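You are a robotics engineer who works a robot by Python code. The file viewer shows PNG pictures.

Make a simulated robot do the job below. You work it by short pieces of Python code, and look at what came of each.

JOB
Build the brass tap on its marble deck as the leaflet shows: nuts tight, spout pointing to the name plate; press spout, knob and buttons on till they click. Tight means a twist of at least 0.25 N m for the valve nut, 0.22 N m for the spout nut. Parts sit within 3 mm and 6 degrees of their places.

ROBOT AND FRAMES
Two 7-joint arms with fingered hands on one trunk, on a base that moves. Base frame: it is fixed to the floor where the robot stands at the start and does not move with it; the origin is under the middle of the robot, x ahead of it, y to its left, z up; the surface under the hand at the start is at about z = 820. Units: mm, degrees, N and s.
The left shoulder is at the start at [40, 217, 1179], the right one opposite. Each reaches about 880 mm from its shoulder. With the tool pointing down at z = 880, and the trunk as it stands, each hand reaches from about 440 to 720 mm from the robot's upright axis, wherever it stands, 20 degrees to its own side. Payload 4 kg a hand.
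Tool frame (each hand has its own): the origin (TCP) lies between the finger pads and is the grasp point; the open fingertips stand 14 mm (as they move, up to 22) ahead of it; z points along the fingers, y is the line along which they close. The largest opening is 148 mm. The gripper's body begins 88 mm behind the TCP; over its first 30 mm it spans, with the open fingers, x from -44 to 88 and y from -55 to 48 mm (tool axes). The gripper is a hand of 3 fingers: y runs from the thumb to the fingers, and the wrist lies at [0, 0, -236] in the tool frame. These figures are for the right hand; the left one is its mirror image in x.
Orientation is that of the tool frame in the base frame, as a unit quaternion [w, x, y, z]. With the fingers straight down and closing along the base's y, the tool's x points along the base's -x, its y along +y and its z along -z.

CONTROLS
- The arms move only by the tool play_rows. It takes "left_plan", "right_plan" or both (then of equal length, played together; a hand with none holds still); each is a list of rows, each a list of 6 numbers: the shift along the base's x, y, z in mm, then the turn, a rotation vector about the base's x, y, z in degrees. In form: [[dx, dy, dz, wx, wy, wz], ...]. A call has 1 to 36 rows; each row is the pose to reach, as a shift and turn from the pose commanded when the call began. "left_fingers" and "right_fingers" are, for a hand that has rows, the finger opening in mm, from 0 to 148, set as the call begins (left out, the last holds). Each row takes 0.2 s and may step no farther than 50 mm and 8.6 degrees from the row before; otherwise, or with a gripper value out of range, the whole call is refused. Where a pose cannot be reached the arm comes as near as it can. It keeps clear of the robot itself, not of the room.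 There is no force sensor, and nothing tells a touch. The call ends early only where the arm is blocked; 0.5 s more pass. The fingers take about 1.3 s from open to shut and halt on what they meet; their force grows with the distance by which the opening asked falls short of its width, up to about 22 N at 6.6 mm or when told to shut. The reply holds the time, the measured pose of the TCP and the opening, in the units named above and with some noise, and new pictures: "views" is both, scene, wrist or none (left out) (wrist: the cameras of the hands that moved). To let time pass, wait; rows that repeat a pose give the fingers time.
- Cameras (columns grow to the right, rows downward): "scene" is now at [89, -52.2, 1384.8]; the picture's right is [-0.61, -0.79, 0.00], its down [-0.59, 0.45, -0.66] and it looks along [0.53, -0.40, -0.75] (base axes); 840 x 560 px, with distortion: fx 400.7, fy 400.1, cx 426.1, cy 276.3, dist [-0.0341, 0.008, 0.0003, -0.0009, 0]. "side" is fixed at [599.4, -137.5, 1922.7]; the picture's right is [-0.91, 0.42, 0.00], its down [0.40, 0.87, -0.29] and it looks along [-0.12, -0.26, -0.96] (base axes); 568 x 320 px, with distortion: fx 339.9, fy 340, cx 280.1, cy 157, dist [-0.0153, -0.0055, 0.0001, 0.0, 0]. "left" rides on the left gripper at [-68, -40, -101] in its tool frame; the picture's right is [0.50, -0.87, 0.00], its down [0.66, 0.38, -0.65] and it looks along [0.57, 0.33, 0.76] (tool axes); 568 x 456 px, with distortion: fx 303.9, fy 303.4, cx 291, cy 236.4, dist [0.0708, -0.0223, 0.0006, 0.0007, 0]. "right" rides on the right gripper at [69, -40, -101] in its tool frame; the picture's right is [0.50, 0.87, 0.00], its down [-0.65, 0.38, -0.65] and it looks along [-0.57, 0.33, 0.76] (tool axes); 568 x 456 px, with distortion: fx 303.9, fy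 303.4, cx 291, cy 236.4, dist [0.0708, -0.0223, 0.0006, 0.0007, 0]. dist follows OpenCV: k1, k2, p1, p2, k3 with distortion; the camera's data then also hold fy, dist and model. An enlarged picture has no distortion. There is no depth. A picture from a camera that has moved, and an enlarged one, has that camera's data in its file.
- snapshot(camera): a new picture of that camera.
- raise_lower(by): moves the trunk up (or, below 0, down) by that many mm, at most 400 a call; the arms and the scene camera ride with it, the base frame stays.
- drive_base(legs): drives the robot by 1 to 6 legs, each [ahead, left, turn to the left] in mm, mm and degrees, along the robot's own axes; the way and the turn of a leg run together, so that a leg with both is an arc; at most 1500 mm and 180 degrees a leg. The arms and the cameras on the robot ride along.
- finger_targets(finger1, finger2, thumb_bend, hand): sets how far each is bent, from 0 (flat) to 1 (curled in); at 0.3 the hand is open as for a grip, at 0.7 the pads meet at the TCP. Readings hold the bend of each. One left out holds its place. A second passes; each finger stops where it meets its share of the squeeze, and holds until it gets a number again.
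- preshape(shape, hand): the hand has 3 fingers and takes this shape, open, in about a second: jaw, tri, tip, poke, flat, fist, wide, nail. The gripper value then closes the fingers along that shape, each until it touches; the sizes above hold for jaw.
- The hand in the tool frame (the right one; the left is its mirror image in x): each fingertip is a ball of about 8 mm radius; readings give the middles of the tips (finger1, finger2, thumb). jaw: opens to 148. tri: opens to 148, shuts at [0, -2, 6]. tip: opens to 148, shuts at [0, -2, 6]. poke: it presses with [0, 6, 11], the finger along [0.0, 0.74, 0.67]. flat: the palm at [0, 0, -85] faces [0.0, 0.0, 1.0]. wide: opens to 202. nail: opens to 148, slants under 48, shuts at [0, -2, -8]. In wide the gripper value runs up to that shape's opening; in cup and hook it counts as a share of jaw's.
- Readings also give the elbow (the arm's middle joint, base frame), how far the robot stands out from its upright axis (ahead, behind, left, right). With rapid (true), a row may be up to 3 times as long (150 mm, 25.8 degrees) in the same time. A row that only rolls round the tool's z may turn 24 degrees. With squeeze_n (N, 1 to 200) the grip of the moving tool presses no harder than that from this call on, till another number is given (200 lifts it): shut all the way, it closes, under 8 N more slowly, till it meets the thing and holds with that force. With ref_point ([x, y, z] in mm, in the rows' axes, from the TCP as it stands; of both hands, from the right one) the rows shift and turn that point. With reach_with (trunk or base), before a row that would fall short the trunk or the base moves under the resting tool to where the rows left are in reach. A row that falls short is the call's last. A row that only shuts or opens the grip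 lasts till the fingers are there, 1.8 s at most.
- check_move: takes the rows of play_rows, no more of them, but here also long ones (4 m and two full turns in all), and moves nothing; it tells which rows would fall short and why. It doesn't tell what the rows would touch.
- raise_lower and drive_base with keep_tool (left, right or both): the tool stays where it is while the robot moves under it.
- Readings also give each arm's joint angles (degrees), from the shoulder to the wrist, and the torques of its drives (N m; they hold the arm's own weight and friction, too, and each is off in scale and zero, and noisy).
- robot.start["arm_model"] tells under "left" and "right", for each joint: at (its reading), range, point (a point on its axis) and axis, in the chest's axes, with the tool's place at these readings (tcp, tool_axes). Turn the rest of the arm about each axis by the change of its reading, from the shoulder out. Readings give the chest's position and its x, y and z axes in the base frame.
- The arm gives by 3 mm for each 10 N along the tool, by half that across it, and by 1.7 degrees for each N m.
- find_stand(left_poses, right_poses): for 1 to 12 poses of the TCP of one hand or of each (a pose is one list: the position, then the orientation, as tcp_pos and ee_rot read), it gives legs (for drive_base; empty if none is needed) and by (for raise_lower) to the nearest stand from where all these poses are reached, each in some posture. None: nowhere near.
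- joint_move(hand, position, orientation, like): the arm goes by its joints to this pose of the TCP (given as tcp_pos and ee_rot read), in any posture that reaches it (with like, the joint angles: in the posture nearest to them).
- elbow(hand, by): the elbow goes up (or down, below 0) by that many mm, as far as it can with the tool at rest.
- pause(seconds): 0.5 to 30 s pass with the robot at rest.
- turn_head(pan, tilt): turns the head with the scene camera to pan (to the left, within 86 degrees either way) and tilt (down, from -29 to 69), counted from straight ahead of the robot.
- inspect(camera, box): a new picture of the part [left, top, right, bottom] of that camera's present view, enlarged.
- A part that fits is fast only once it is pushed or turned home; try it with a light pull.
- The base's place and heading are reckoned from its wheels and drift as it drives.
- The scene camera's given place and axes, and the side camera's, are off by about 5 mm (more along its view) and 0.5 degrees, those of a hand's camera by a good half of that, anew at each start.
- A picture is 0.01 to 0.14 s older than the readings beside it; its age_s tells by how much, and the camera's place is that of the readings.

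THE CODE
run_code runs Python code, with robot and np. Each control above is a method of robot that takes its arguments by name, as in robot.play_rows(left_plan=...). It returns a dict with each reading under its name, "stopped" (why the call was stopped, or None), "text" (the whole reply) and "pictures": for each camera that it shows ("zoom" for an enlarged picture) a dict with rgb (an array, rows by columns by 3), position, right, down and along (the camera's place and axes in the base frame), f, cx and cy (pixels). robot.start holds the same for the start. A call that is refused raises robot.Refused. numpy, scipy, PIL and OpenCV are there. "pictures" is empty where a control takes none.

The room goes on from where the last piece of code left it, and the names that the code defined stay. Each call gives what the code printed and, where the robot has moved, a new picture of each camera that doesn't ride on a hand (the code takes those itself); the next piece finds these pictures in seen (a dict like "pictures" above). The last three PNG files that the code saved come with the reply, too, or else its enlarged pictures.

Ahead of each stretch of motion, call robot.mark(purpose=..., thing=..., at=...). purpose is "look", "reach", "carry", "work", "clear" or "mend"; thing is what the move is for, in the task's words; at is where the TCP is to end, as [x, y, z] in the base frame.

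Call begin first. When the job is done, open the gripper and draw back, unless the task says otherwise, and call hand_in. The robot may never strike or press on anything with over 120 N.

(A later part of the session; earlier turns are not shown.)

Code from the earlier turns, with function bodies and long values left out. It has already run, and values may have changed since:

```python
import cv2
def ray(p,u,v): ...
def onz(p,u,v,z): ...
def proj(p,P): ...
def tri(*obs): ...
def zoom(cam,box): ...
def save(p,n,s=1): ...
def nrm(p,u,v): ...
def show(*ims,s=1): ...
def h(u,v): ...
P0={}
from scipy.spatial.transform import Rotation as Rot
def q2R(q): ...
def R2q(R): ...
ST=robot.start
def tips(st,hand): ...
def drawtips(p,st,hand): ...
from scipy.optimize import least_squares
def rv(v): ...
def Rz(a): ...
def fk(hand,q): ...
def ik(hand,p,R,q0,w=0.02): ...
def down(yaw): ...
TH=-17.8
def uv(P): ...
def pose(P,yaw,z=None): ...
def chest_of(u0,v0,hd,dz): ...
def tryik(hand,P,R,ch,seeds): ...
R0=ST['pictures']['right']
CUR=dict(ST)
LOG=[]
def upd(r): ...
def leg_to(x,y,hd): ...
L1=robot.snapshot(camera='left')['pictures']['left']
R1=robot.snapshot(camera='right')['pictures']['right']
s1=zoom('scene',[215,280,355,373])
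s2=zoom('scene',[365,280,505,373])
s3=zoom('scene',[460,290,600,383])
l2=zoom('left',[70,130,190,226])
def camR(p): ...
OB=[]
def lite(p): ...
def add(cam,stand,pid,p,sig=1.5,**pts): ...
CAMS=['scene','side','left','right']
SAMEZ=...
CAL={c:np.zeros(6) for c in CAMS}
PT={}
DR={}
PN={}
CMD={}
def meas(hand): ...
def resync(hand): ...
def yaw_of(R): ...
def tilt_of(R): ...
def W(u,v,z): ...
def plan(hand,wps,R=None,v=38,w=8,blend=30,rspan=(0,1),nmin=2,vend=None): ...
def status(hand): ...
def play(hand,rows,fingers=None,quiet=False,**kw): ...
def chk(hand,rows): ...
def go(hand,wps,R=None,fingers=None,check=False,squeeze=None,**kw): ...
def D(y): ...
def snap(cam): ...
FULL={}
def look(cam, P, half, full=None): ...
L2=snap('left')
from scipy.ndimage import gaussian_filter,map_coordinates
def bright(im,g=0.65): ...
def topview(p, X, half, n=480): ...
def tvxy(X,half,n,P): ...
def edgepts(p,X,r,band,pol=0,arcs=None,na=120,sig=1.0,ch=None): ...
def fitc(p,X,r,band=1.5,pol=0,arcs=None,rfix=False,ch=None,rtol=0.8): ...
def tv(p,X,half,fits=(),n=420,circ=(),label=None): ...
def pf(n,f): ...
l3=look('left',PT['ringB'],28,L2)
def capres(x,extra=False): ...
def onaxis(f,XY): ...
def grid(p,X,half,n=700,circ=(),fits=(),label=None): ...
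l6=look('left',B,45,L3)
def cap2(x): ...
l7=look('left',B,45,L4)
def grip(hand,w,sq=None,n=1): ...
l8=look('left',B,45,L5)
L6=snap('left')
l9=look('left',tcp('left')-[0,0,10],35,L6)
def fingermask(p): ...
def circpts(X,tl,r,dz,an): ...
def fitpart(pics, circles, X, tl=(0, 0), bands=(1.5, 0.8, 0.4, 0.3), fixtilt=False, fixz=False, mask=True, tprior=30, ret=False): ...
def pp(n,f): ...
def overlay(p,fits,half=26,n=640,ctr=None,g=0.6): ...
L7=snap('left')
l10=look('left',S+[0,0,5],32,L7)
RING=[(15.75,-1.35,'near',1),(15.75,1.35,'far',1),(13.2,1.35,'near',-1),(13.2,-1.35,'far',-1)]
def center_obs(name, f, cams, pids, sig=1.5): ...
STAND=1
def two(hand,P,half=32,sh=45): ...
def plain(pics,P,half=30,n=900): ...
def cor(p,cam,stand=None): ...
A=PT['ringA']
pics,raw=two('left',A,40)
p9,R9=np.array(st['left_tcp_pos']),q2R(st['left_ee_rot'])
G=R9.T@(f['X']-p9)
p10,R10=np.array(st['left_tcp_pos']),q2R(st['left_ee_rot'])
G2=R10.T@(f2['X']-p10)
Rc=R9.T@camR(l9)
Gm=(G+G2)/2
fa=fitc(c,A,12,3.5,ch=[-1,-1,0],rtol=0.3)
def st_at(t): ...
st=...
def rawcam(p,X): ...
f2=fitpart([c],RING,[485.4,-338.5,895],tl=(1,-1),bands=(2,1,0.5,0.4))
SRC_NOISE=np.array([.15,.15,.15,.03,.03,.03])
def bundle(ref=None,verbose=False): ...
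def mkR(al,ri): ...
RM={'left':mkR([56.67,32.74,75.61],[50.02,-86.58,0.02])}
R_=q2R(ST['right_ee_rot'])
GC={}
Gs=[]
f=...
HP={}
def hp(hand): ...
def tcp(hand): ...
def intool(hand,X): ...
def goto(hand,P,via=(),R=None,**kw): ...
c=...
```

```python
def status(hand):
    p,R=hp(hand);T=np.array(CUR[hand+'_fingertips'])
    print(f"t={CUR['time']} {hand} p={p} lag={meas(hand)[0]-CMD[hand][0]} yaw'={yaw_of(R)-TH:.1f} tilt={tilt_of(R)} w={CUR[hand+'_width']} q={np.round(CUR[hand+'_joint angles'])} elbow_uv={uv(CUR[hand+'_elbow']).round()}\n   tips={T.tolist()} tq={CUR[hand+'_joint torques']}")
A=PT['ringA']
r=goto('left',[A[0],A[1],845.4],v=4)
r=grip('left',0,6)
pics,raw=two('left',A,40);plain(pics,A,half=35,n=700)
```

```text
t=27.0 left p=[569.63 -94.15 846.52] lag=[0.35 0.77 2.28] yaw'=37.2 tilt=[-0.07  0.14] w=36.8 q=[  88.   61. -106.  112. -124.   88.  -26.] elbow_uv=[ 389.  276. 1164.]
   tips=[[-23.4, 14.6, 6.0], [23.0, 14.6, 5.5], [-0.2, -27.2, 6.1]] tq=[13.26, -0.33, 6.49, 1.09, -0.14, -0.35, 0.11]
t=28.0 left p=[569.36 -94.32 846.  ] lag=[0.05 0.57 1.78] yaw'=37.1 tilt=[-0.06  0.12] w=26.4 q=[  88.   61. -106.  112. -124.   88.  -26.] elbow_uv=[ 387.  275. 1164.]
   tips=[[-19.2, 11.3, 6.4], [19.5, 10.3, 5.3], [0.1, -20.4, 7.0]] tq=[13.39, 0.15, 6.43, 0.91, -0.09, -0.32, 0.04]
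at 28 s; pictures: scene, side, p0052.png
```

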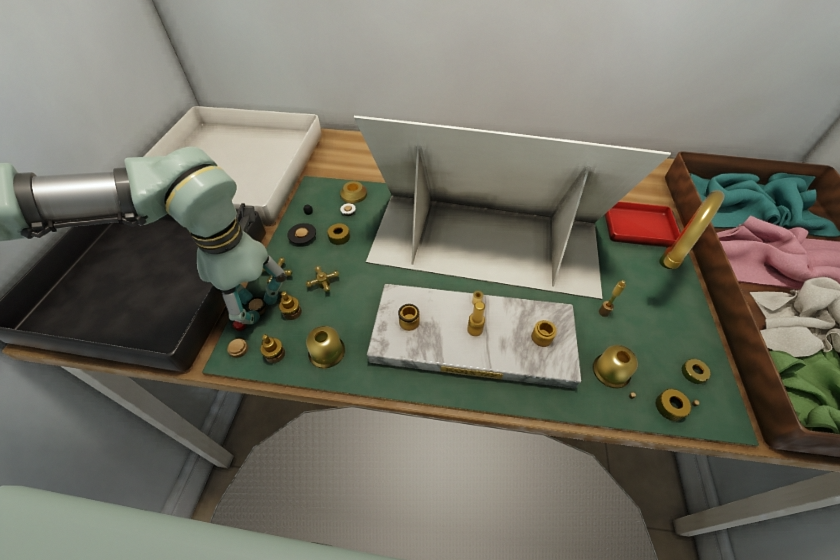

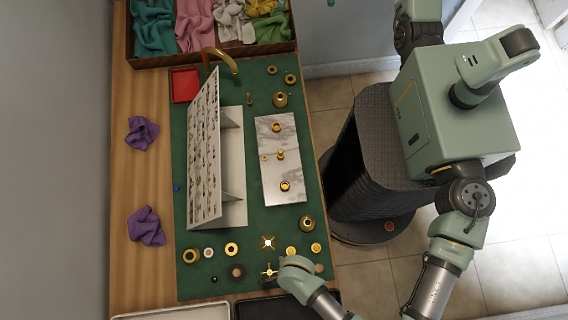

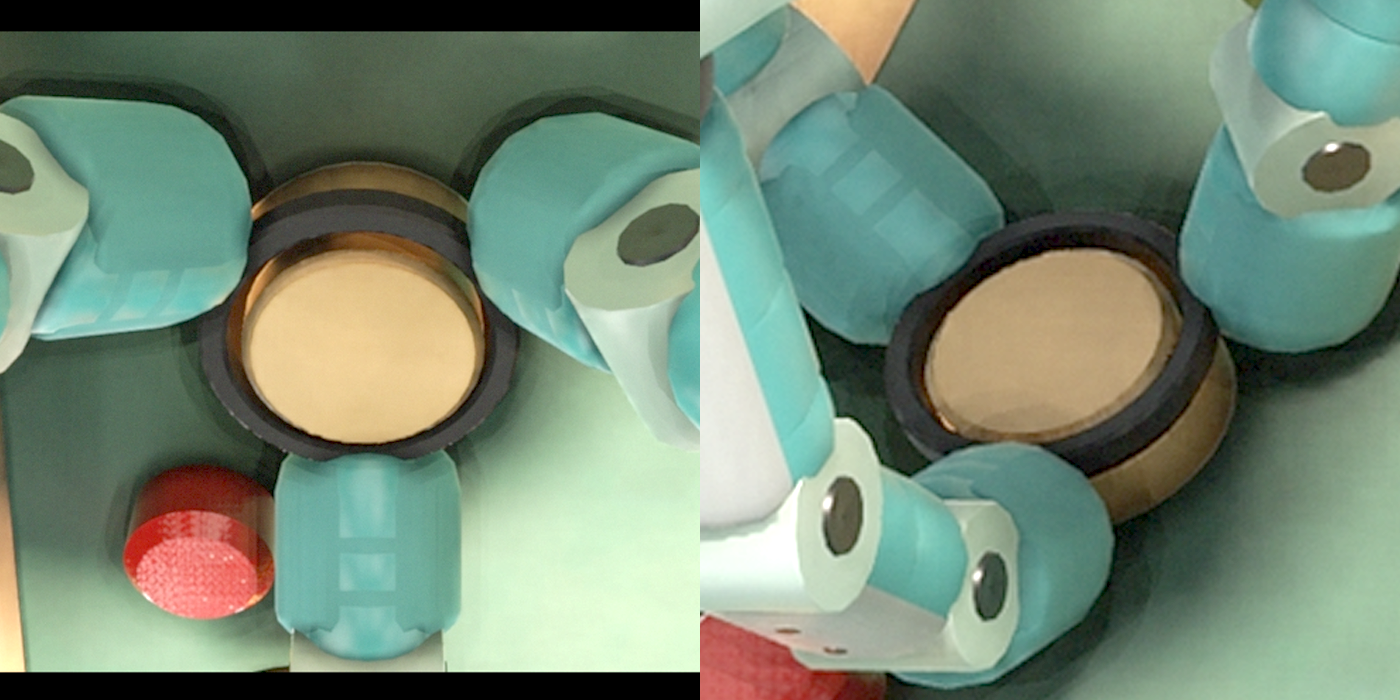

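```python
for l in LOG: print(l['time'],l['left_tcp_pos'],l['robot x, y, heading'],l['chest position'],l['chest axes'][2],l['left_joint angles'])
for o in OB:
    if o[1]=='left' and o[0] in('ringA','ringB','seatL'):
        c=cor(o[4],'left');print(o[0],o[3],onz(c,o[5],o[6],PT[o[0]][2]))
fa=fitc(pics[0],A,12,3.5,ch=[-1,-1,0],rtol=0.3);pf('A now',fa);print(intool('left',fa['X']))
fb=fitc(pics[1],A,12,2.5,ch=[-1,-1,0],rtol=0.3);pf('A head',fb)
```

```text
2.6 [398.9, -452.6, 1149.5] [60.3, -273.6, -18.3] [60.5, -280.1, 1178.8] [0.0024, -0.0047, 1.0] [118.9, 5.4, -86.1, 95.8, -98.3, 114.0, -35.2]
4.1 [398.3, -450.0, 1150.3] [60.3, -273.5, -18.2] [61.4, -279.0, 1178.9] [0.0025, -0.0031, 1.0] [118.9, 5.4, -86.1, 96.0, -98.3, 113.9, -35.1]
8.3 [495.4, -72.0, 891.3] [60.3, -273.5, -18.2] [61.3, -276.5, 1178.5] [0.0025, -0.001, 1.0] [91.1, 71.3, -102.7, 130.7, -126.9, 96.8, 1.1]
9.9 [496.1, -71.5, 849.6] [60.3, -273.5, -18.2] [61.1, -276.8, 1178.5] [0.0024, -0.0013, 1.0] [85.0, 69.9, -104.2, 128.6, -130.8, 91.4, 3.9]
11.7 [496.3, -70.5, 845.6] [60.4, -273.5, -18.2] [61.9, -276.5, 1180.6] [0.0025, -0.001, 1.0] [87.0, 69.7, -108.0, 127.9, -129.8, 88.3, -20.2]
13.0 [496.2, -70.5, 845.6] [60.3, -273.5, -18.2] [61.9, -276.6, 1180.6] [0.0025, -0.0011, 1.0] [87.0, 69.7, -108.0, 127.9, -129.8, 88.3, -20.1]
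14.4 [497.4, -70.4, 874.1] [60.3, -273.5, -18.2] [61.9, -276.6, 1180.6] [0.0025, -0.0011, 1.0] [90.9, 70.7, -106.2, 129.4, -127.4, 92.9, -22.6]
17.7 [485.8, -340.1, 903.5] [60.3, -273.5, -18.2] [60.9, -278.3, 1176.4] [0.0029, -0.0025, 1.0] [94.8, 25.0, -103.2, 113.5, -118.5, 93.4, -39.4]
19.2 [485.0, -340.6, 889.7] [60.3, -273.5, -18.2] [60.8, -278.3, 1176.4] [0.0027, -0.0025, 1.0] [93.3, 24.9, -104.0, 113.2, -119.9, 92.3, -38.7]
20.0 [484.3, -340.6, 888.1] [60.3, -273.5, -18.2] [60.7, -278.5, 1176.4] [0.0027, -0.0027, 1.0] [93.1, 24.9, -104.0, 113.2, -120.0, 92.2, -38.7]
21.1 [484.5, -340.2, 885.7] [60.4, -273.4, -18.2] [60.9, -278.2, 1176.4] [0.0028, -0.0025, 1.0] [93.1, 24.8, -104.1, 113.2, -120.0, 92.2, -38.6]
24.6 [571.3, -93.8, 872.9] [60.3, -273.5, -18.2] [61.8, -276.4, 1176.2] [0.0028, -0.0012, 1.0] [92.2, 62.3, -105.8, 113.5, -122.1, 92.0, -28.1]
26.1 [569.3, -91.9, 845.2] [60.3, -273.5, -18.2] [61.8, -276.5, 1176.2] [0.0028, -0.0013, 1.0] [88.4, 61.9, -106.2, 112.6, -123.8, 88.4, -26.4]
27.0 [572.0, -96.6, 845.7] [60.3, -273.5, -18.2] [61.9, -276.5, 1176.2] [0.0028, -0.0013, 1.0] [88.3, 61.1, -106.0, 112.1, -123.6, 88.5, -26.1]
28.0 [571.7, -96.8, 845.2] [60.3, -273.5, -18.2] [61.8, -276.4, 1176.2] [0.0028, -0.0012, 1.0] [88.3, 61.1, -106.0, 112.1, -123.6, 88.4, -26.1]
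seatL l1 [ 486.11 -336.72  880.95]
ringB l1 [495.71 -68.96 837.95]
ringB l2 [495.84 -68.34 837.95]
ringB l4 [495.48 -69.62 837.95]
seatL l7 [ 486.14 -336.11  880.95]
ringA l8 [569.18 -92.52 838.03]
ringA l9 [569.34 -90.93 838.03]
A now X [569.03 -92.9  838.03] uv [570.19  85.5 ] r 12.13 n 90 mad 0.046
[-0.16  1.43  7.97]
A head X [569.81 -91.76 838.03] uv [570.58  86.82] r 12.03 n 86 mad 0.049
at 28 s; pictures: none, as the robot has not moved
```

```python
GAUGE={'left':np.array([3.1,1.1])}
def bundle(ref=None,verbose=False):
    ref=STAND if ref is None else ref
    names=sorted({o[0] for o in OB});pids=sorted({o[3] for o in OB});stands=sorted({o[2] for o in OB}-{ref})
    ni={n:i for i,n in enumerate(names)};pi={n:i for i,n in enumerate(pids)};si={n:i for i,n in enumerate(stands)}
    n1=24;n2=n1+3*len(names);n3=n2+6*len(pids)
    x0=np.r_[np.concatenate([CAL[c] for c in CAMS]),np.concatenate([PT.get(n,P0.get(n)) for n in names]),np.concatenate([PN.get(p,np.zeros(6)) for p in pids]),np.concatenate([DR.get(s,np.zeros(3)) for s in stands])]
    Rr=np.array([camR(o[4]) for o in OB]);Pr=np.array([o[4]['position'] for o in OB],float)
    xy=[]
    for o in OB:
        d=ray(o[4],o[5],o[6])[1];M=np.array([o[4]['right'],o[4]['down'],o[4]['along']]).T;d=np.linalg.solve(M,d);xy.append(d[:2]/d[2])
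    xy=np.array(xy);wt=np.array([o[4]['f']/o[7] for o in OB])
    ci=np.array([CAMS.index(o[1]) for o in OB]);ii=np.array([ni[o[0]] for o in OB]);pp=np.array([pi[o[3]] for o in OB]);ss=np.array([si.get(o[2],len(stands)) for o in OB])
    sc=np.array([[5,5,8,.5,.5,.5],[5,5,8,.5,.5,.5],[2.5,2.5,4,.3,.3,.3],[2.5,2.5,4,.3,.3,.3]])
    pn=np.array([[.8,.8,.8,.1,.1,.1] if p[0] in 'lr' else [.4,.4,.4,.05,.05,.05] for p in pids])
    def f(x):
        C=x[:n1].reshape(4,6);X=x[n1:n2].reshape(-1,3);N=x[n2:n3].reshape(-1,6);D=np.r_[x[n3:].reshape(-1,3),np.zeros((1,3))]
        E=C[ci]+N[pp]
        Rt=Rr@Rot.from_rotvec(np.radians(E[:,3:])).as_matrix();Pt=Pr+np.einsum('nij,nj->ni',Rr,E[:,:3])
        Dz=Rot.from_rotvec(np.radians(D[ss][:,2:3])*np.array([0,0,1.])).as_matrix()
        Xs=np.einsum('nij,nj->ni',Dz,X[ii]);Xs[:,:2]+=D[ss][:,:2]
        q=np.einsum('nji,nj->ni',Rt,Xs-Pt)
        res=((q[:,:2]/q[:,2:]-xy)*wt[:,None]).ravel()
        sz=[(X[ni[a],2]-X[ni[b],2])/0.15 for a,b in SAMEZ if a in ni and b in ni]
        gg=np.concatenate([((RM[k]@C[CAMS.index(k),:3])[:2]-v)/0.4 for k,v in GAUGE.items()])
        return np.r_[res,(C/sc).ravel(),(N/pn).ravel(),(D[:-1]/np.array([6,6,.7])).ravel(),sz,gg]
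    s=least_squares(f,x0,loss='soft_l1',f_scale=2,x_scale='jac');x=s.x
    sd=np.sqrt(np.diag(np.linalg.pinv(s.jac.T@s.jac)))
    for i,c in enumerate(CAMS):
        CAL[c]=x[6*i:6*i+6];print(c,CAL[c],sd[6*i:6*i+6])
    for n in names: PT[n]=x[n1+3*ni[n]:n1+3*ni[n]+3]
    for p in pids: PN[p]=x[n2+6*pi[p]:n2+6*pi[p]+6]
    for t in stands: DR[t]=x[n3+3*si[t]:n3+3*si[t]+3]
    res=s.fun[:2*len(OB)].reshape(-1,2);HP.clear()
    print('rms',np.sqrt((res**2).mean()),DR,[(o[0],o[3],r.round(1)) for o,r in zip(OB,res) if np.abs(r).max()>2.5],'max pose shift',max(np.abs(v[:3]).max() for v in PN.values()))
    if verbose:
        for n in names: print(n,PT[n],uv(PT[n])[:2])
add('left',1,'l10',raw[0],1.5,ringA=fa['px'])
bundle()
print({k:PT[k] for k in('seatL','seatR','ringA','ringB')})
def goto(hand,P,via=(),R=None,**kw):
    off=CMD[hand][0]-(tcp(hand)+meas(hand)[0])/2
    return go(hand,[np.array(x)+off for x in via]+[np.array(P)+off],R,**kw)
def rel(hand,d,via=(),R=None,**kw):
    p=CMD[hand][0];return go(hand,[p+np.array(x,float) for x in via]+[p+np.array(d,float)],R,**kw)
robot.mark(purpose='carry',thing='second O-ring to the right valve seat',at=[425,-533,888])
r=rel('left',[0,0,24],v=8)
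pics,raw=two('left',tcp('left')-[0,0,9],30)
f=fitpart(pics[:1],RING,tcp('left')-[0,0,9],bands=(2.5,1.5,0.8,0.4));pp('ring',f);print(intool('left',f['X']))
show(np.hstack([overlay(p,[f]) for p in pics]))
```

```text
scene [ 8.   -1.36 -7.2   0.86  0.06 -0.59] [1.4  1.9  2.06 0.12 0.12 0.1 ]
side [ 3.93 -0.64 -0.33  0.03  0.05 -0.15] [3.6  2.58 2.72 0.13 0.2  0.14]
left [ 0.52 -0.32  5.39  0.01 -0.21  0.08] [0.39 1.56 1.79 0.17 0.13 0.16]
right [-2.26  1.32 -0.9  -0.04 -0.11 -0.08] [1.8  1.86 2.14 0.19 0.18 0.16]
rms 0.5684410692129424 {0: array([-0.38,  2.91,  0.23])} [('seatR', 'r0', array([-1.3,  2.5])), ('guide', 'r0', array([ 0.5, -3.1])), ('bellL', 'r0', array([2.9, 2.9]))] max pose shift 1.1339327747712944
{'seatL': array([ 485.25, -339.12,  881.24]), 'seatR': array([ 423.72, -532.63,  881.26]), 'ringA': array([570.63, -94.63, 838.43]), 'ringB': array([496.55, -71.09, 838.4 ])}
t=29.4 left p=[571.07 -95.82 868.03] lag=[-0.65  0.77  0.58] yaw'=37.1 tilt=[0.01 0.2 ] w=26.7 q=[  91.   62. -105.  113. -123.   92.  -28.] elbow_uv=[ 383.  281. 1176.]
   tips=[[-18.5, 10.6, 5.8], [18.5, 10.7, 5.5], [0.1, -20.4, 7.0]] tq=[14.12, -0.76, 6.5, 0.57, 0.01, -0.16, 0.07]
ring X [573.39 -94.36 861.3 ] uv [574.79  85.44] tilt [-1.51  1.65] mad 0.087 [(0, 0, 20, 0.21), (0, 1, 26, 0.08), (0, 2, 40, -0.05), (0, 3, 29, -0.06)]
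[-2.66  0.59  6.74]
at 29 s; pictures: scene, side, p0053.png
```

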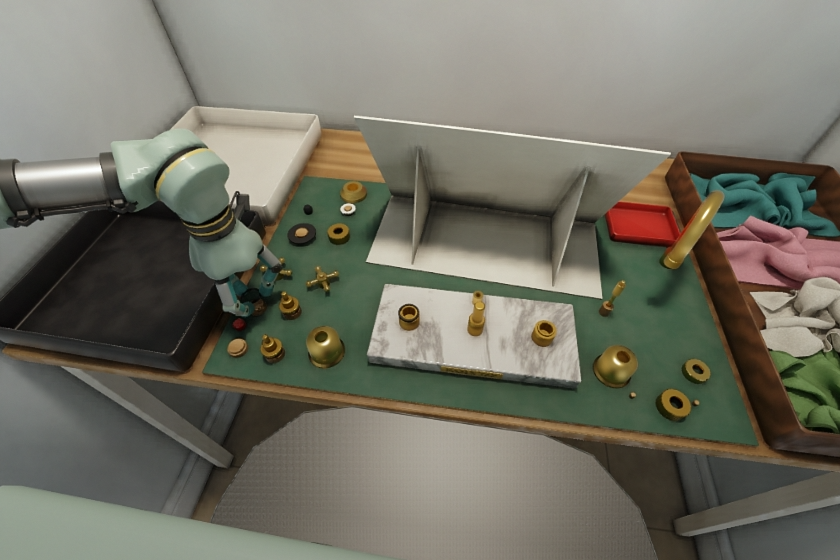

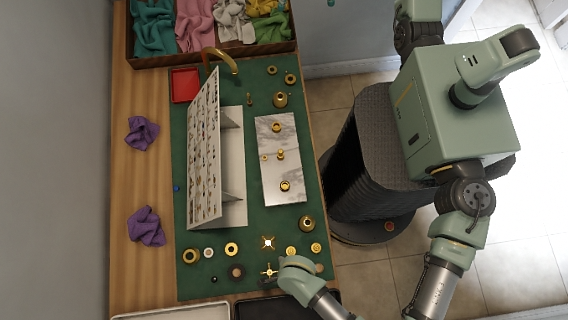

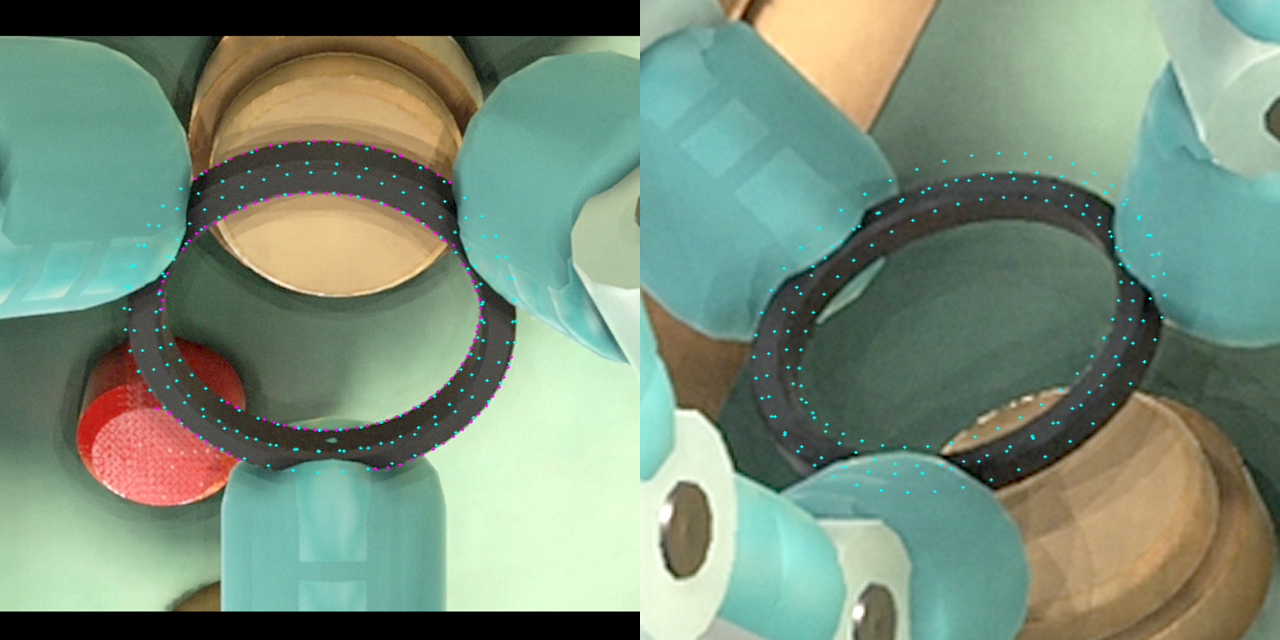

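```python
RING=[(15.85,-1.35,'near',1),(15.85,1.35,'far',1),(13.15,1.35,'near',-1),(13.15,-1.35,'far',-1)]
X0=tcp('left')-[0,0,9]
f1=fitpart(pics[:1],RING,X0,bands=(2.5,1.5,0.8,0.4,0.4),fixz=True);pp('hand',f1);print(intool('left',f1['X']))
f2=fitpart(pics[1:],RING,X0,bands=(2.5,1.5,0.8,0.4,0.4),fixz=True);pp('head',f2)
f=fitpart(pics,RING,X0,bands=(2.5,1.5,0.8,0.4,0.4));pp('both',f);print(intool('left',f['X']))
show(np.hstack([overlay(pics[0],[f1],n=800),overlay(pics[1],[f2],n=800)]))
```

```text
hand X [571.87 -94.13 859.03] uv [573.27  85.19] tilt [0.67 1.51] mad 0.094 [(0, 0, 21, 0.07), (0, 1, 25, 0.15), (0, 2, 39, -0.09), (0, 3, 29, -0.03)]
[-1.3   1.3   9.01]
head X [573.49 -93.46 859.03] uv [574.61  86.33] tilt [0.92 0.95] mad 0.071 [(0, 0, 18, 0.08), (0, 1, 19, 0.07), (0, 2, 27, -0.12), (0, 3, 37, -0.06)]
both X [572.58 -94.06 860.22] uv [573.93  85.48] tilt [0.75 1.17] mad 0.122 [(0, 0, 20, 0.06), (0, 1, 25, -0.02), (0, 2, 39, -0.07), (0, 3, 28, -0.18), (1, 0, 20, 0.0), (1, 1, 20, -0.03), (1, 2, 28, -0.16), (1, 3, 37, -0.06)]
[-2.    1.14  7.82]
at 29 s; pictures: p0054.png
```

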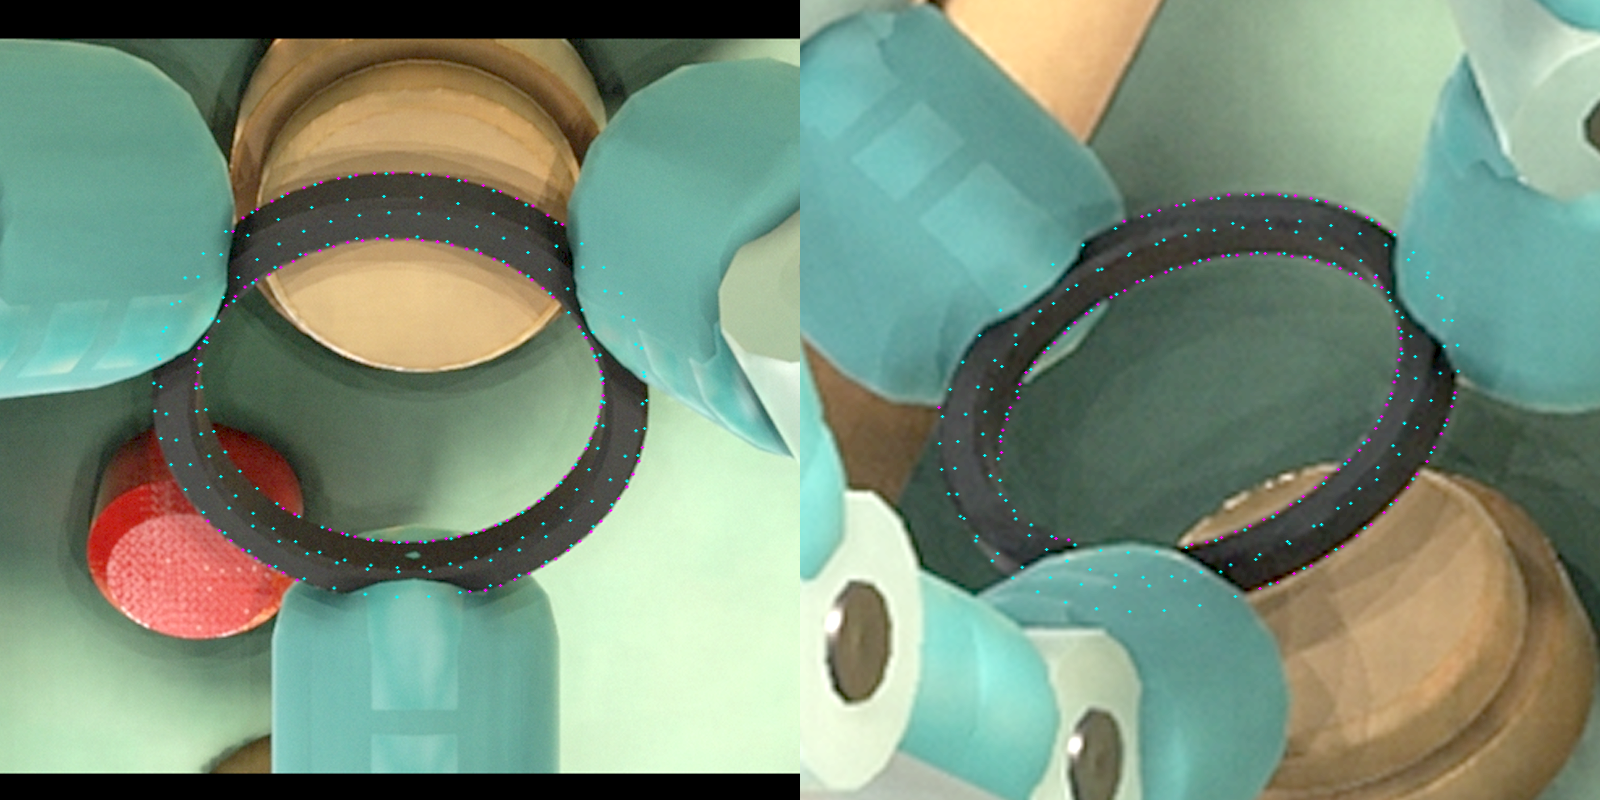

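```python
def shifted(p,d):
    q=dict(p);q['position']=p['position']+d;return q
def register(pics,model,Xt,bands=(2.5,1.5,0.8,0.4)):
    out=[];gs=[]
    for i,p in enumerate(pics):
        g=fitpart([p],[c[:4] for c in model if len(c)<5 or i in c[4]],Xt,fixtilt=True,fixz=True,bands=bands);print(' reg',i,g['X']-Xt,'mad %.2f'%g['mad'],g['bias'])
        q=shifted(p,Xt-g['X']);out.append(q);g['X']=np.array(Xt);g['pics']=[q];gs.append(g)
    return out,gs
def relpose(pics,held,Xh,tmodel,Xt,bands=(2.5,1.5,0.8,0.4),tb=(2.5,1.5,0.8,0.4),half=30,ctr=None,**kw):
    Xt=np.array(Xt,float);q,gs=register(pics,tmodel,Xt,tb);sh=q[0]['position']-pics[0]['position']
    f=fitpart(q,held,np.array(Xh)+sh,bands=bands,**kw);pp('held',f);d=Xt-f['X'];print('d',d)
    show(np.hstack([overlay(p,[f,g],ctr=(Xt+f['X'])/2 if ctr is None else ctr,half=half,n=900) for p,g in zip(q,gs)]))
    f['sh']=sh
    return d,f
S=PT['seatR'];p=tcp('left')
r=goto('left',[S[0],S[1],901],via=[[p[0],p[1],935],W(567,-230,957),[S[0],S[1],957]],R=D(60),blend=35,rspan=(0.1,0.8))
pics,raw=two('left',S+[0,0,5])
SEAT=[(16,-3,'far',0),(16,-3,'near',0),(9.75,-0.5,'far',1),(10.3,0,'near',1)]
pT,RT=hp('left')
d,f=relpose(pics,RING,pT+RT@np.array([-1.5,1.2,8.5]),SEAT,S)
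```

```text
t=34.2 left p=[ 422.99 -532.67  903.97] lag=[1.07 1.79 2.39] yaw'=60.1 tilt=[ 0.11 -0.06] w=25.9 q=[  88.   -6.  -95.   86. -123.  102.   30.] elbow_uv=[ 539. -100. 1165.]
   tips=[[-18.5, 10.6, 5.8], [19.0, 9.6, 6.0], [0.1, -20.4, 7.0]] tq=[17.92, -0.33, 6.34, 0.64, -0.14, -0.31, 0.08]
 reg 0 [-0.7  -0.91  0.  ] mad 0.19 [(0, 0, 27, -0.12), (0, 1, 23, -0.09), (0, 2, 11, -0.06), (0, 3, 22, -0.02)]
 reg 1 [ 0.19 -0.49  0.  ] mad 0.21 [(0, 0, 28, -0.02), (0, 1, 28, -0.03), (0, 2, 28, -0.4), (0, 3, 26, -0.41)]
held X [ 424.19 -531.08  895.44] uv [ 566.23 -375.98] tilt [ 0.48 -1.99] mad 0.150 [(0, 0, 19, 0.23), (0, 1, 31, 0.04), (0, 2, 27, 0.11), (0, 3, 43, -0.21), (1, 0, 14, 0.05), (1, 1, 29, 0.01), (1, 2, 41, -0.07), (1, 3, 43, 0.01)]
d [ -0.47  -1.55 -14.18]
at 34 s; pictures: scene, side, p0055.png
```

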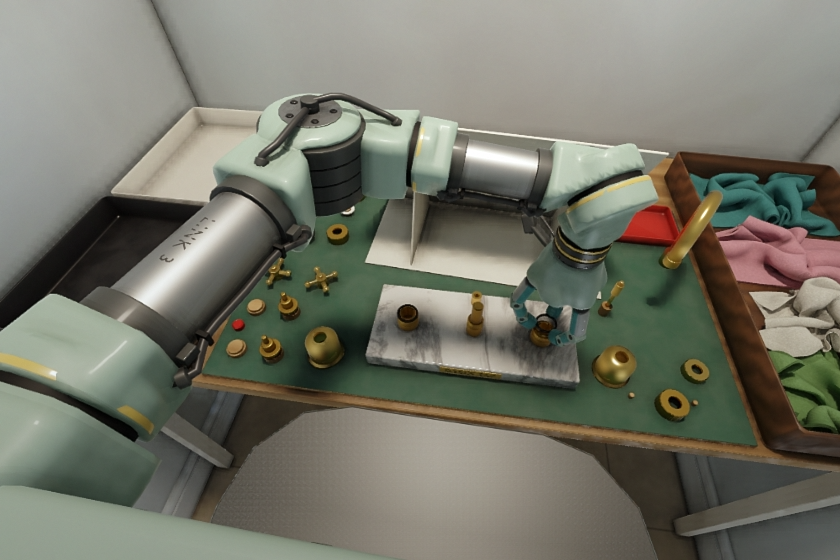

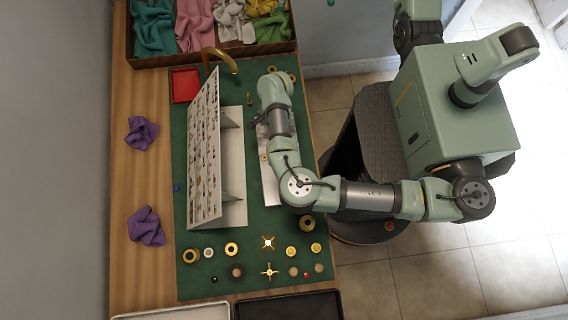

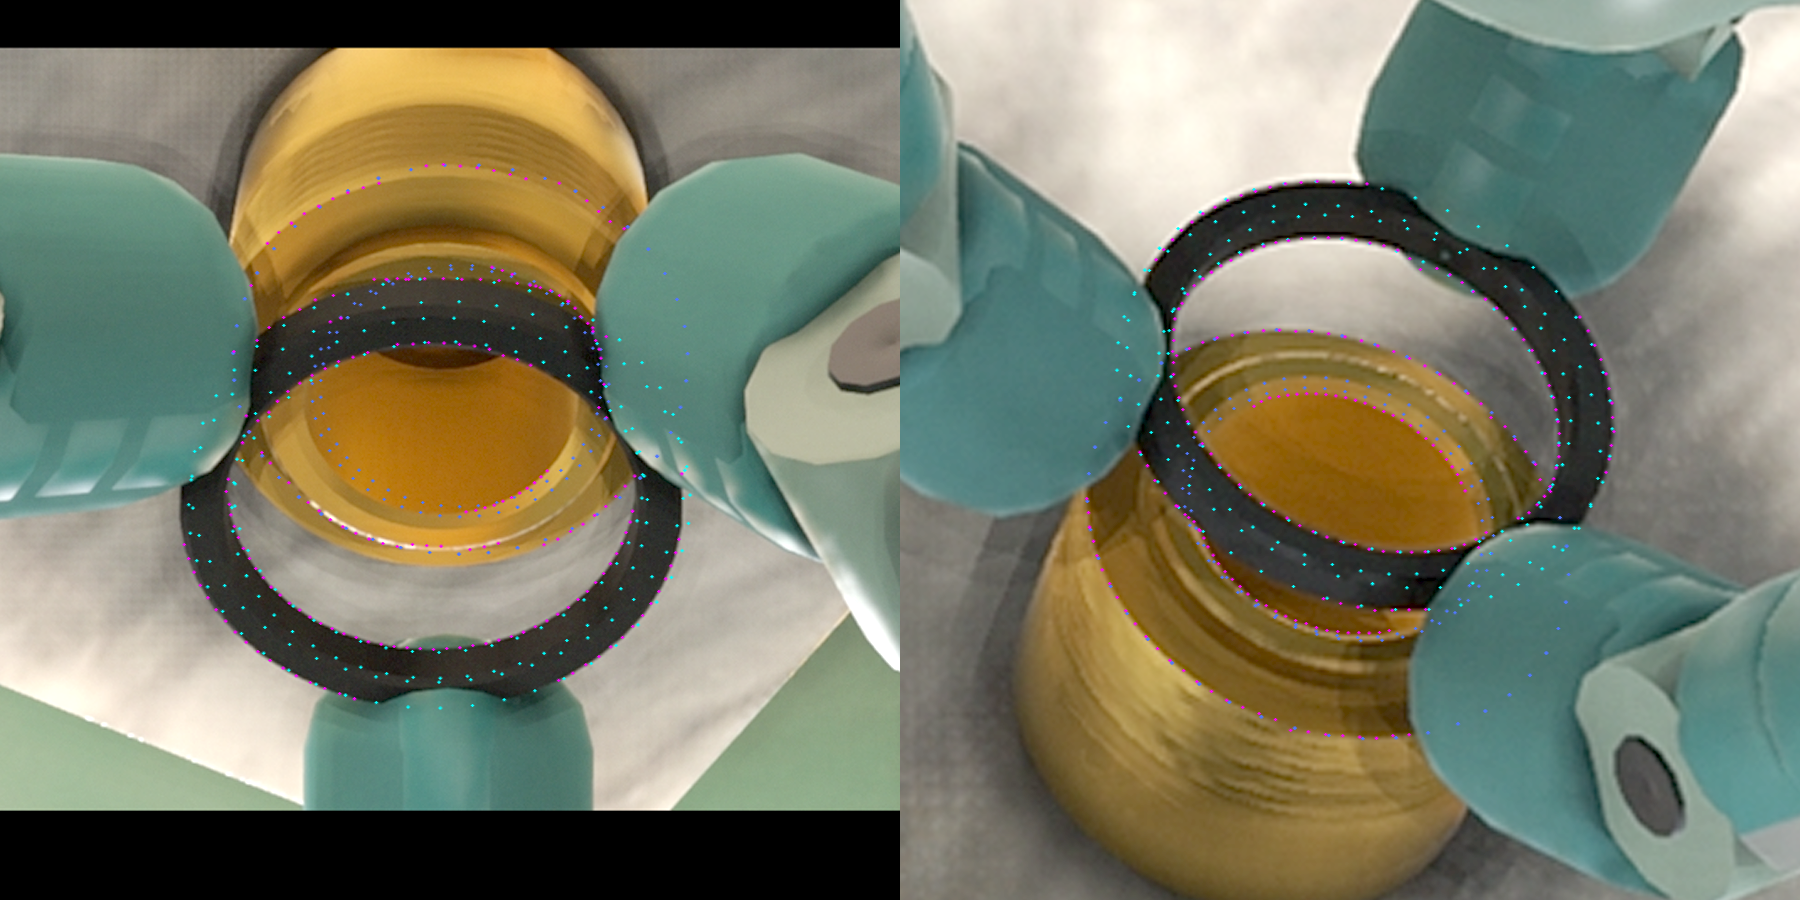

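```python
def _prep(p,X,mask):
    im=gaussian_filter(np.sqrt(p['rgb'].astype(np.float32)+4),(1.1,1.1,0))
    sc=p['f']/((X-p['position'])@p['along']);k=int(2*round(sc*0.5)+1)
    return im,(cv2.dilate(fingermask(p),np.ones((k,k),np.uint8)) if mask else np.zeros(im.shape[:2],np.uint8)),sc
def _prof(p,pr,X,tl,c,band):
    im,m,sc=pr;az=np.arctan2(*(p['position']-X)[1::-1]);r,dz,side,pol=c[:4]
    c0,hw={'all':(0,180),'near':(0,85),'far':(180,85)}.get(side,side)
    an=az+np.radians(np.arange(c0-hw,c0+hw,4. if r>6 else 8.))
    a=proj(p,circpts(X,tl,r,dz,an));t=proj(p,circpts(X,tl,r,dz,an+0.01))-a;n=np.stack([t[:,1],-t[:,0]],1);n/=np.linalg.norm(n,axis=1)[:,None]
    n*=np.sign(((proj(p,circpts(X,tl,r+0.1,dz,an))-a)*n).sum(1))[:,None]
    ds=np.arange(-band*sc-1,band*sc+1.01,0.25);q=a[:,None,:]+n[:,None,:]*ds[None,:,None]
    I=np.stack([map_coordinates(im[...,ch],[q[...,1],q[...,0]],order=3,mode='nearest',prefilter=False) for ch in range(3)],-1);G=np.gradient(I,axis=1)*4
    g=G@np.array(pol,float) if np.ndim(pol) else (np.linalg.norm(G,axis=2) if pol==0 else pol*G.sum(2)/1.7)
    ins=(q[...,0]>2)&(q[...,1]>2)&(q[...,0]<im.shape[1]-3)&(q[...,1]<im.shape[0]-3)
    mm=map_coordinates(m,[q[...,1],q[...,0]],order=0,mode='nearest')
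    return an,a,n,ds,q,g*(ins&(mm==0))
def fitpart(pics,circles,X,tl=(0,0),bands=(0.6,0.4,0.3),fixtilt=False,fixz=False,mask=True,tprior=30,search=2.5):
    X=np.array(X,float);tl=np.array(tl,float);prep=[_prep(p,X,mask) for p in pics]
    use=[(ip,ic,c) for ip in range(len(pics)) for ic,c in enumerate(circles) if len(c)<5 or ip in c[4]]
    for rad,step in ([(search,search/10),(0.5,0.1)] if search else []):
        st=np.arange(-rad,rad+1e-6,step);Dg=np.stack(np.meshgrid(st,st,[0] if fixz else st),-1).reshape(-1,3);score=np.zeros(len(Dg))
        for ip,ic,c in use:
            p=pics[ip];an,a,n,ds,q,g=_prof(p,prep[ip],X,tl,c,rad*1.6);g=np.clip(g,0,None)
            g=np.sqrt(g);g=gaussian_filter(g,(0,max(1,step*prep[ip][2]*2)))
            P=circpts(X,tl,c[0],c[1],an);J=np.stack([((proj(p,P+e*0.1)-a)*n).sum(1)*10 for e in np.eye(3)],1)
            k=np.clip(np.round((Dg@J.T-ds[0])*4).astype(int),0,len(ds)-1);score+=g[np.arange(len(an)),k].sum(1)
        X=X+Dg[score.argmax()]
    for band in bands:
        E=[]
        for ip,ic,c in use:
            an,a,n,ds,q,g=_prof(pics[ip],prep[ip],X,tl,c,band);k=g.argmax(1);gm=g.max(1);ia=np.arange(len(an));e=q[ia,k]
            ok=(k>0)&(k<len(ds)-1)&(gm>max(0.04,0.2*np.percentile(gm,75)))
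            ok&=(g[ia,np.clip(k-1,0,None)]>0)&(g[ia,np.clip(k+1,0,len(ds)-1)]>0)
            if ok.any(): E.append((ip,c[0],c[1],an[ok],e[ok],n[ok],ic))
        X0=X.copy();t0=tl.copy()
        def un(x): return (np.r_[x[:2],X0[2]] if fixz else x[:3]),(t0 if fixtilt else x[3:5])
        def f(x):
            Xx,tt=un(x)
            return np.concatenate([((proj(pics[ip],circpts(Xx,tt,r,dz,an))-e)*n).sum(1)/prep[ip][2] for ip,r,dz,an,e,n,ic in E]+[(x[3:5]-t0)/tprior*0.1,(x[:3]-X0)*0.005])
        s=least_squares(f,np.r_[X,tl],loss='cauchy',f_scale=max(0.1,band/4));X,tl=un(s.x)
    res=s.fun[:-5];o=0;bias=[]
    for ip,r,dz,an,e,n,ic in E: bias.append((ip,ic,len(an),round(-float(np.median(res[o:o+len(an)])),2)));o+=len(an)
    return dict(X=np.array(X),tl=np.array(tl),mad=float(np.median(np.abs(res))),E=E,pics=pics,circles=circles,bias=bias)
BM=(-0.5,0,1.2)   # brass inside, marble outside
SEAT=[(15.9,-3,'far',BM),(15.9,-3,'near',0),(9.5,-0.8,'all',1),(15.9,-28,(0,70),BM)]
for pic,k in((s2,'seatL'),(s3,'seatR')):
    g=fitpart([cor(pic,'scene')],SEAT,PT[k],fixz=True,fixtilt=True);pp(k,g)
def register(pics,model,Xt,search=2.5):
    out=[];gs=[]
    for i,p in enumerate(pics):
        g=fitpart([p],[c[:4] for c in model if len(c)<5 or i in c[4]],Xt,fixtilt=True,fixz=True,search=search);print(' reg',i,g['X']-Xt,'mad %.2f'%g['mad'],g['bias'])
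        q=shifted(p,Xt-g['X']);out.append(q);g['X']=np.array(Xt);g['pics']=[q];gs.append(g)
    return out,gs
def relpose(pics,held,Xh,tmodel,Xt,ts=2.5,half=30,ctr=None,**kw):
    Xt=np.array(Xt,float);q,gs=register(pics,tmodel,Xt,ts);sh=q[0]['position']-pics[0]['position']
    f=fitpart(q,held,np.array(Xh)+sh,**kw);pp('held',f);d=Xt-f['X'];print('d',d)
    show(np.hstack([overlay(p,[f,g],ctr=(Xt+f['X'])/2 if ctr is None else ctr,half=half,n=900) for p,g in zip(q,gs)]))
    f['sh']=sh
    return d,f
d,f=relpose(pics,RING,pT+RT@np.array([-1.5,1.2,8.5]),SEAT,S)
```

```text
seatL X [ 485.39 -339.07  881.24] uv [ 565.8  -174.46] tilt [0. 0.] mad 0.077 [(0, 0, 43, 0.08), (0, 1, 40, 0.08), (0, 2, 71, 0.01), (0, 3, 22, -0.33)]
seatR X [ 423.96 -533.02  881.26] uv [ 566.61 -377.9 ] tilt [0. 0.] mad 0.067 [(0, 0, 43, 0.07), (0, 1, 40, 0.01), (0, 2, 75, 0.01), (0, 3, 19, -0.36)]
 reg 0 [-2.2   0.22  0.  ] mad 0.06 [(0, 0, 34, 0.02), (0, 1, 1, 0.38), (0, 2, 50, -0.05), (0, 3, 17, -0.11)]
 reg 1 [ 0.25 -0.45  0.  ] mad 0.07 [(0, 0, 27, 0.0), (0, 1, 28, 0.07), (0, 2, 56, -0.11), (0, 3, 35, -0.29)]
held X [ 424.75 -531.82  894.22] uv [ 566.99 -376.52] tilt [ 0.49 -1.21] mad 0.076 [(0, 0, 19, 0.13), (0, 1, 32, 0.16), (0, 2, 42, -0.05), (0, 3, 43, -0.06), (1, 0, 15, 0.08), (1, 1, 30, 0.0), (1, 2, 41, -0.05), (1, 3, 43, -0.06)]
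d [ -1.03  -0.81 -12.96]
at 34 s; pictures: p0056.png
```

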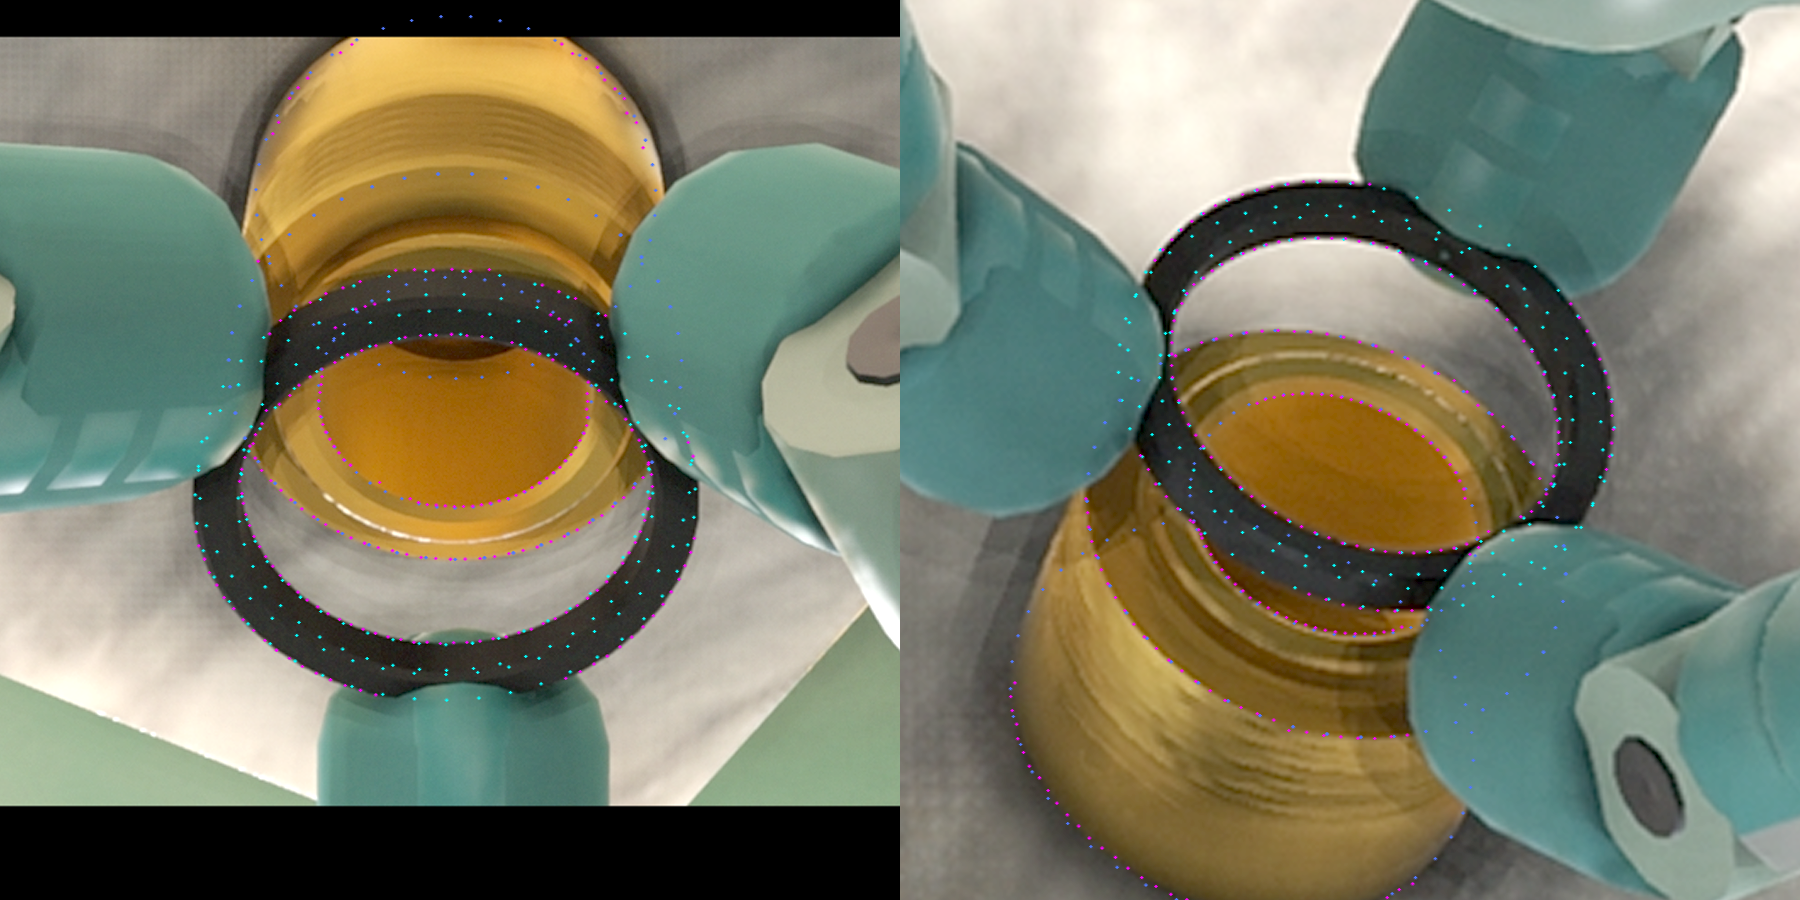

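```python
SEAT=[(15.9,-3,'far',BM),(15.9,-3,'near',0),(9.5,-0.8,'all',1),(15.9,-27.5,(0,70),BM)]
for raw_,cam,pid in zip(raw,['left','scene'],['l11','s11']):
    c=cor(raw_,cam);g=fitpart([c],SEAT,S,fixz=True,fixtilt=True);add(cam,1,pid,raw_,1.5,seatR=proj(c,g['X']))
r=rel('left',[d[0],d[1],d[2]-1.5],via=[[d[0],d[1],-5]],v=3.5)
pics,raw=two('left',S);plain(pics,S,n=700)
```

```text
t=35.8 left p=[ 422.8  -533.68  891.37] lag=[-0.7   0.6   4.05] yaw'=60.0 tilt=[ 0.12 -0.13] w=26.6 q=[  87.   -6.  -96.   85. -124.  101.   30.] elbow_uv=[ 541.  -97. 1159.]
   tips=[[-17.8, 10.4, 4.9], [18.3, 10.5, 5.2], [0.1, -20.4, 7.0]] tq=[16.75, -0.42, 5.31, -0.12, -0.32, -0.35, 0.03]
at 36 s; pictures: scene, side, p0057.png
```

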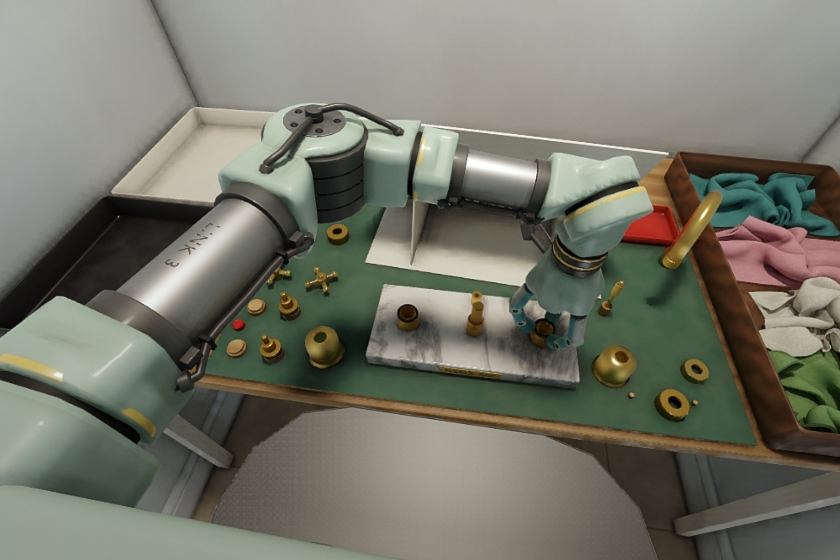

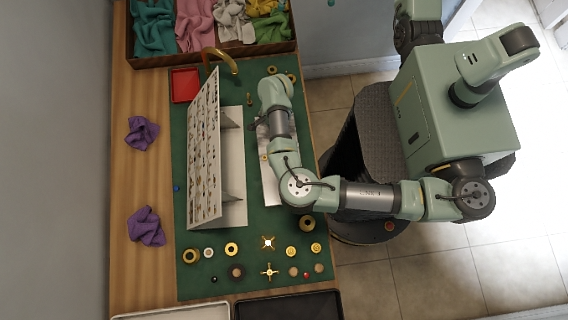

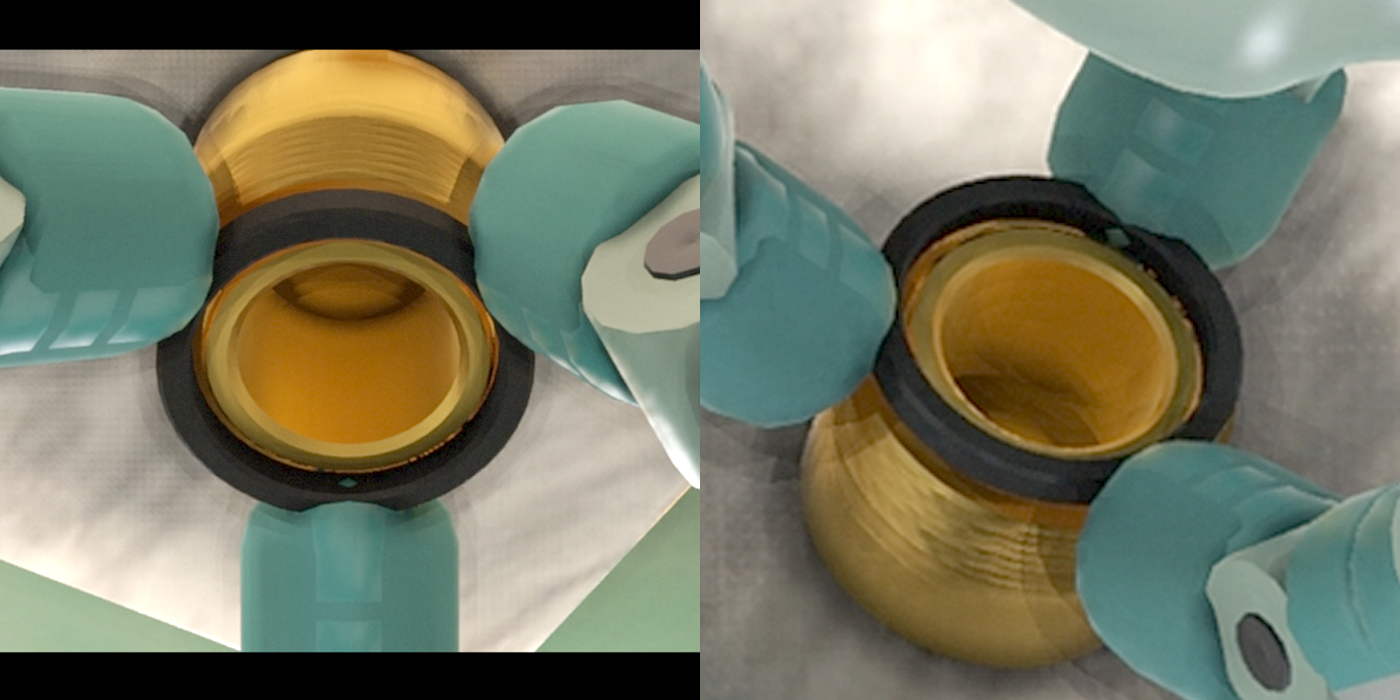

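```python
robot.mark(purpose='clear',thing='second O-ring',at=[424,-533,950])
grip('left',42)
pics,raw=two('left',S)
C=PT['cartB'];print(C)
def prof(p,X,circ,half=32,n=640,dz=-22):
    return overlay(p,[dict(X=np.array(X),tl=np.zeros(2),circles=circ)],ctr=np.array(X)+[0,0,dz],half=half,n=n)
circ=[(3,0),(3.75,-15),(8,-15),(8.75,-29),(15.25,-29),(15.25,-32),(14.5,-42),(14.5,-55)]
show(np.hstack([overlay(p,[],ctr=S,half=25,n=500) for p in pics]))
show(np.hstack([prof(cor(s1,'scene'),C,circ,n=900),prof(cor(l2,'left'),C,circ,n=900)]))
```

```text
t=37.0 left p=[ 423.87 -532.61  887.6 ] lag=[-0.4   1.8   0.85] yaw'=60.1 tilt=[ 0.16 -0.05] w=41.5 q=[  87.   -6.  -96.   85. -124.  101.   30.] elbow_uv=[ 543.  -98. 1155.]
   tips=[[-24.4, 15.1, 5.6], [26.2, 15.4, 5.5], [-0.2, -29.6, 5.3]] tq=[18.39, -1.09, 6.54, 0.66, -0.06, -0.24, 0.05]
[ 478.15 -128.84  881.03]
at 37 s; pictures: scene, side, p0058.png, p0059.png
```

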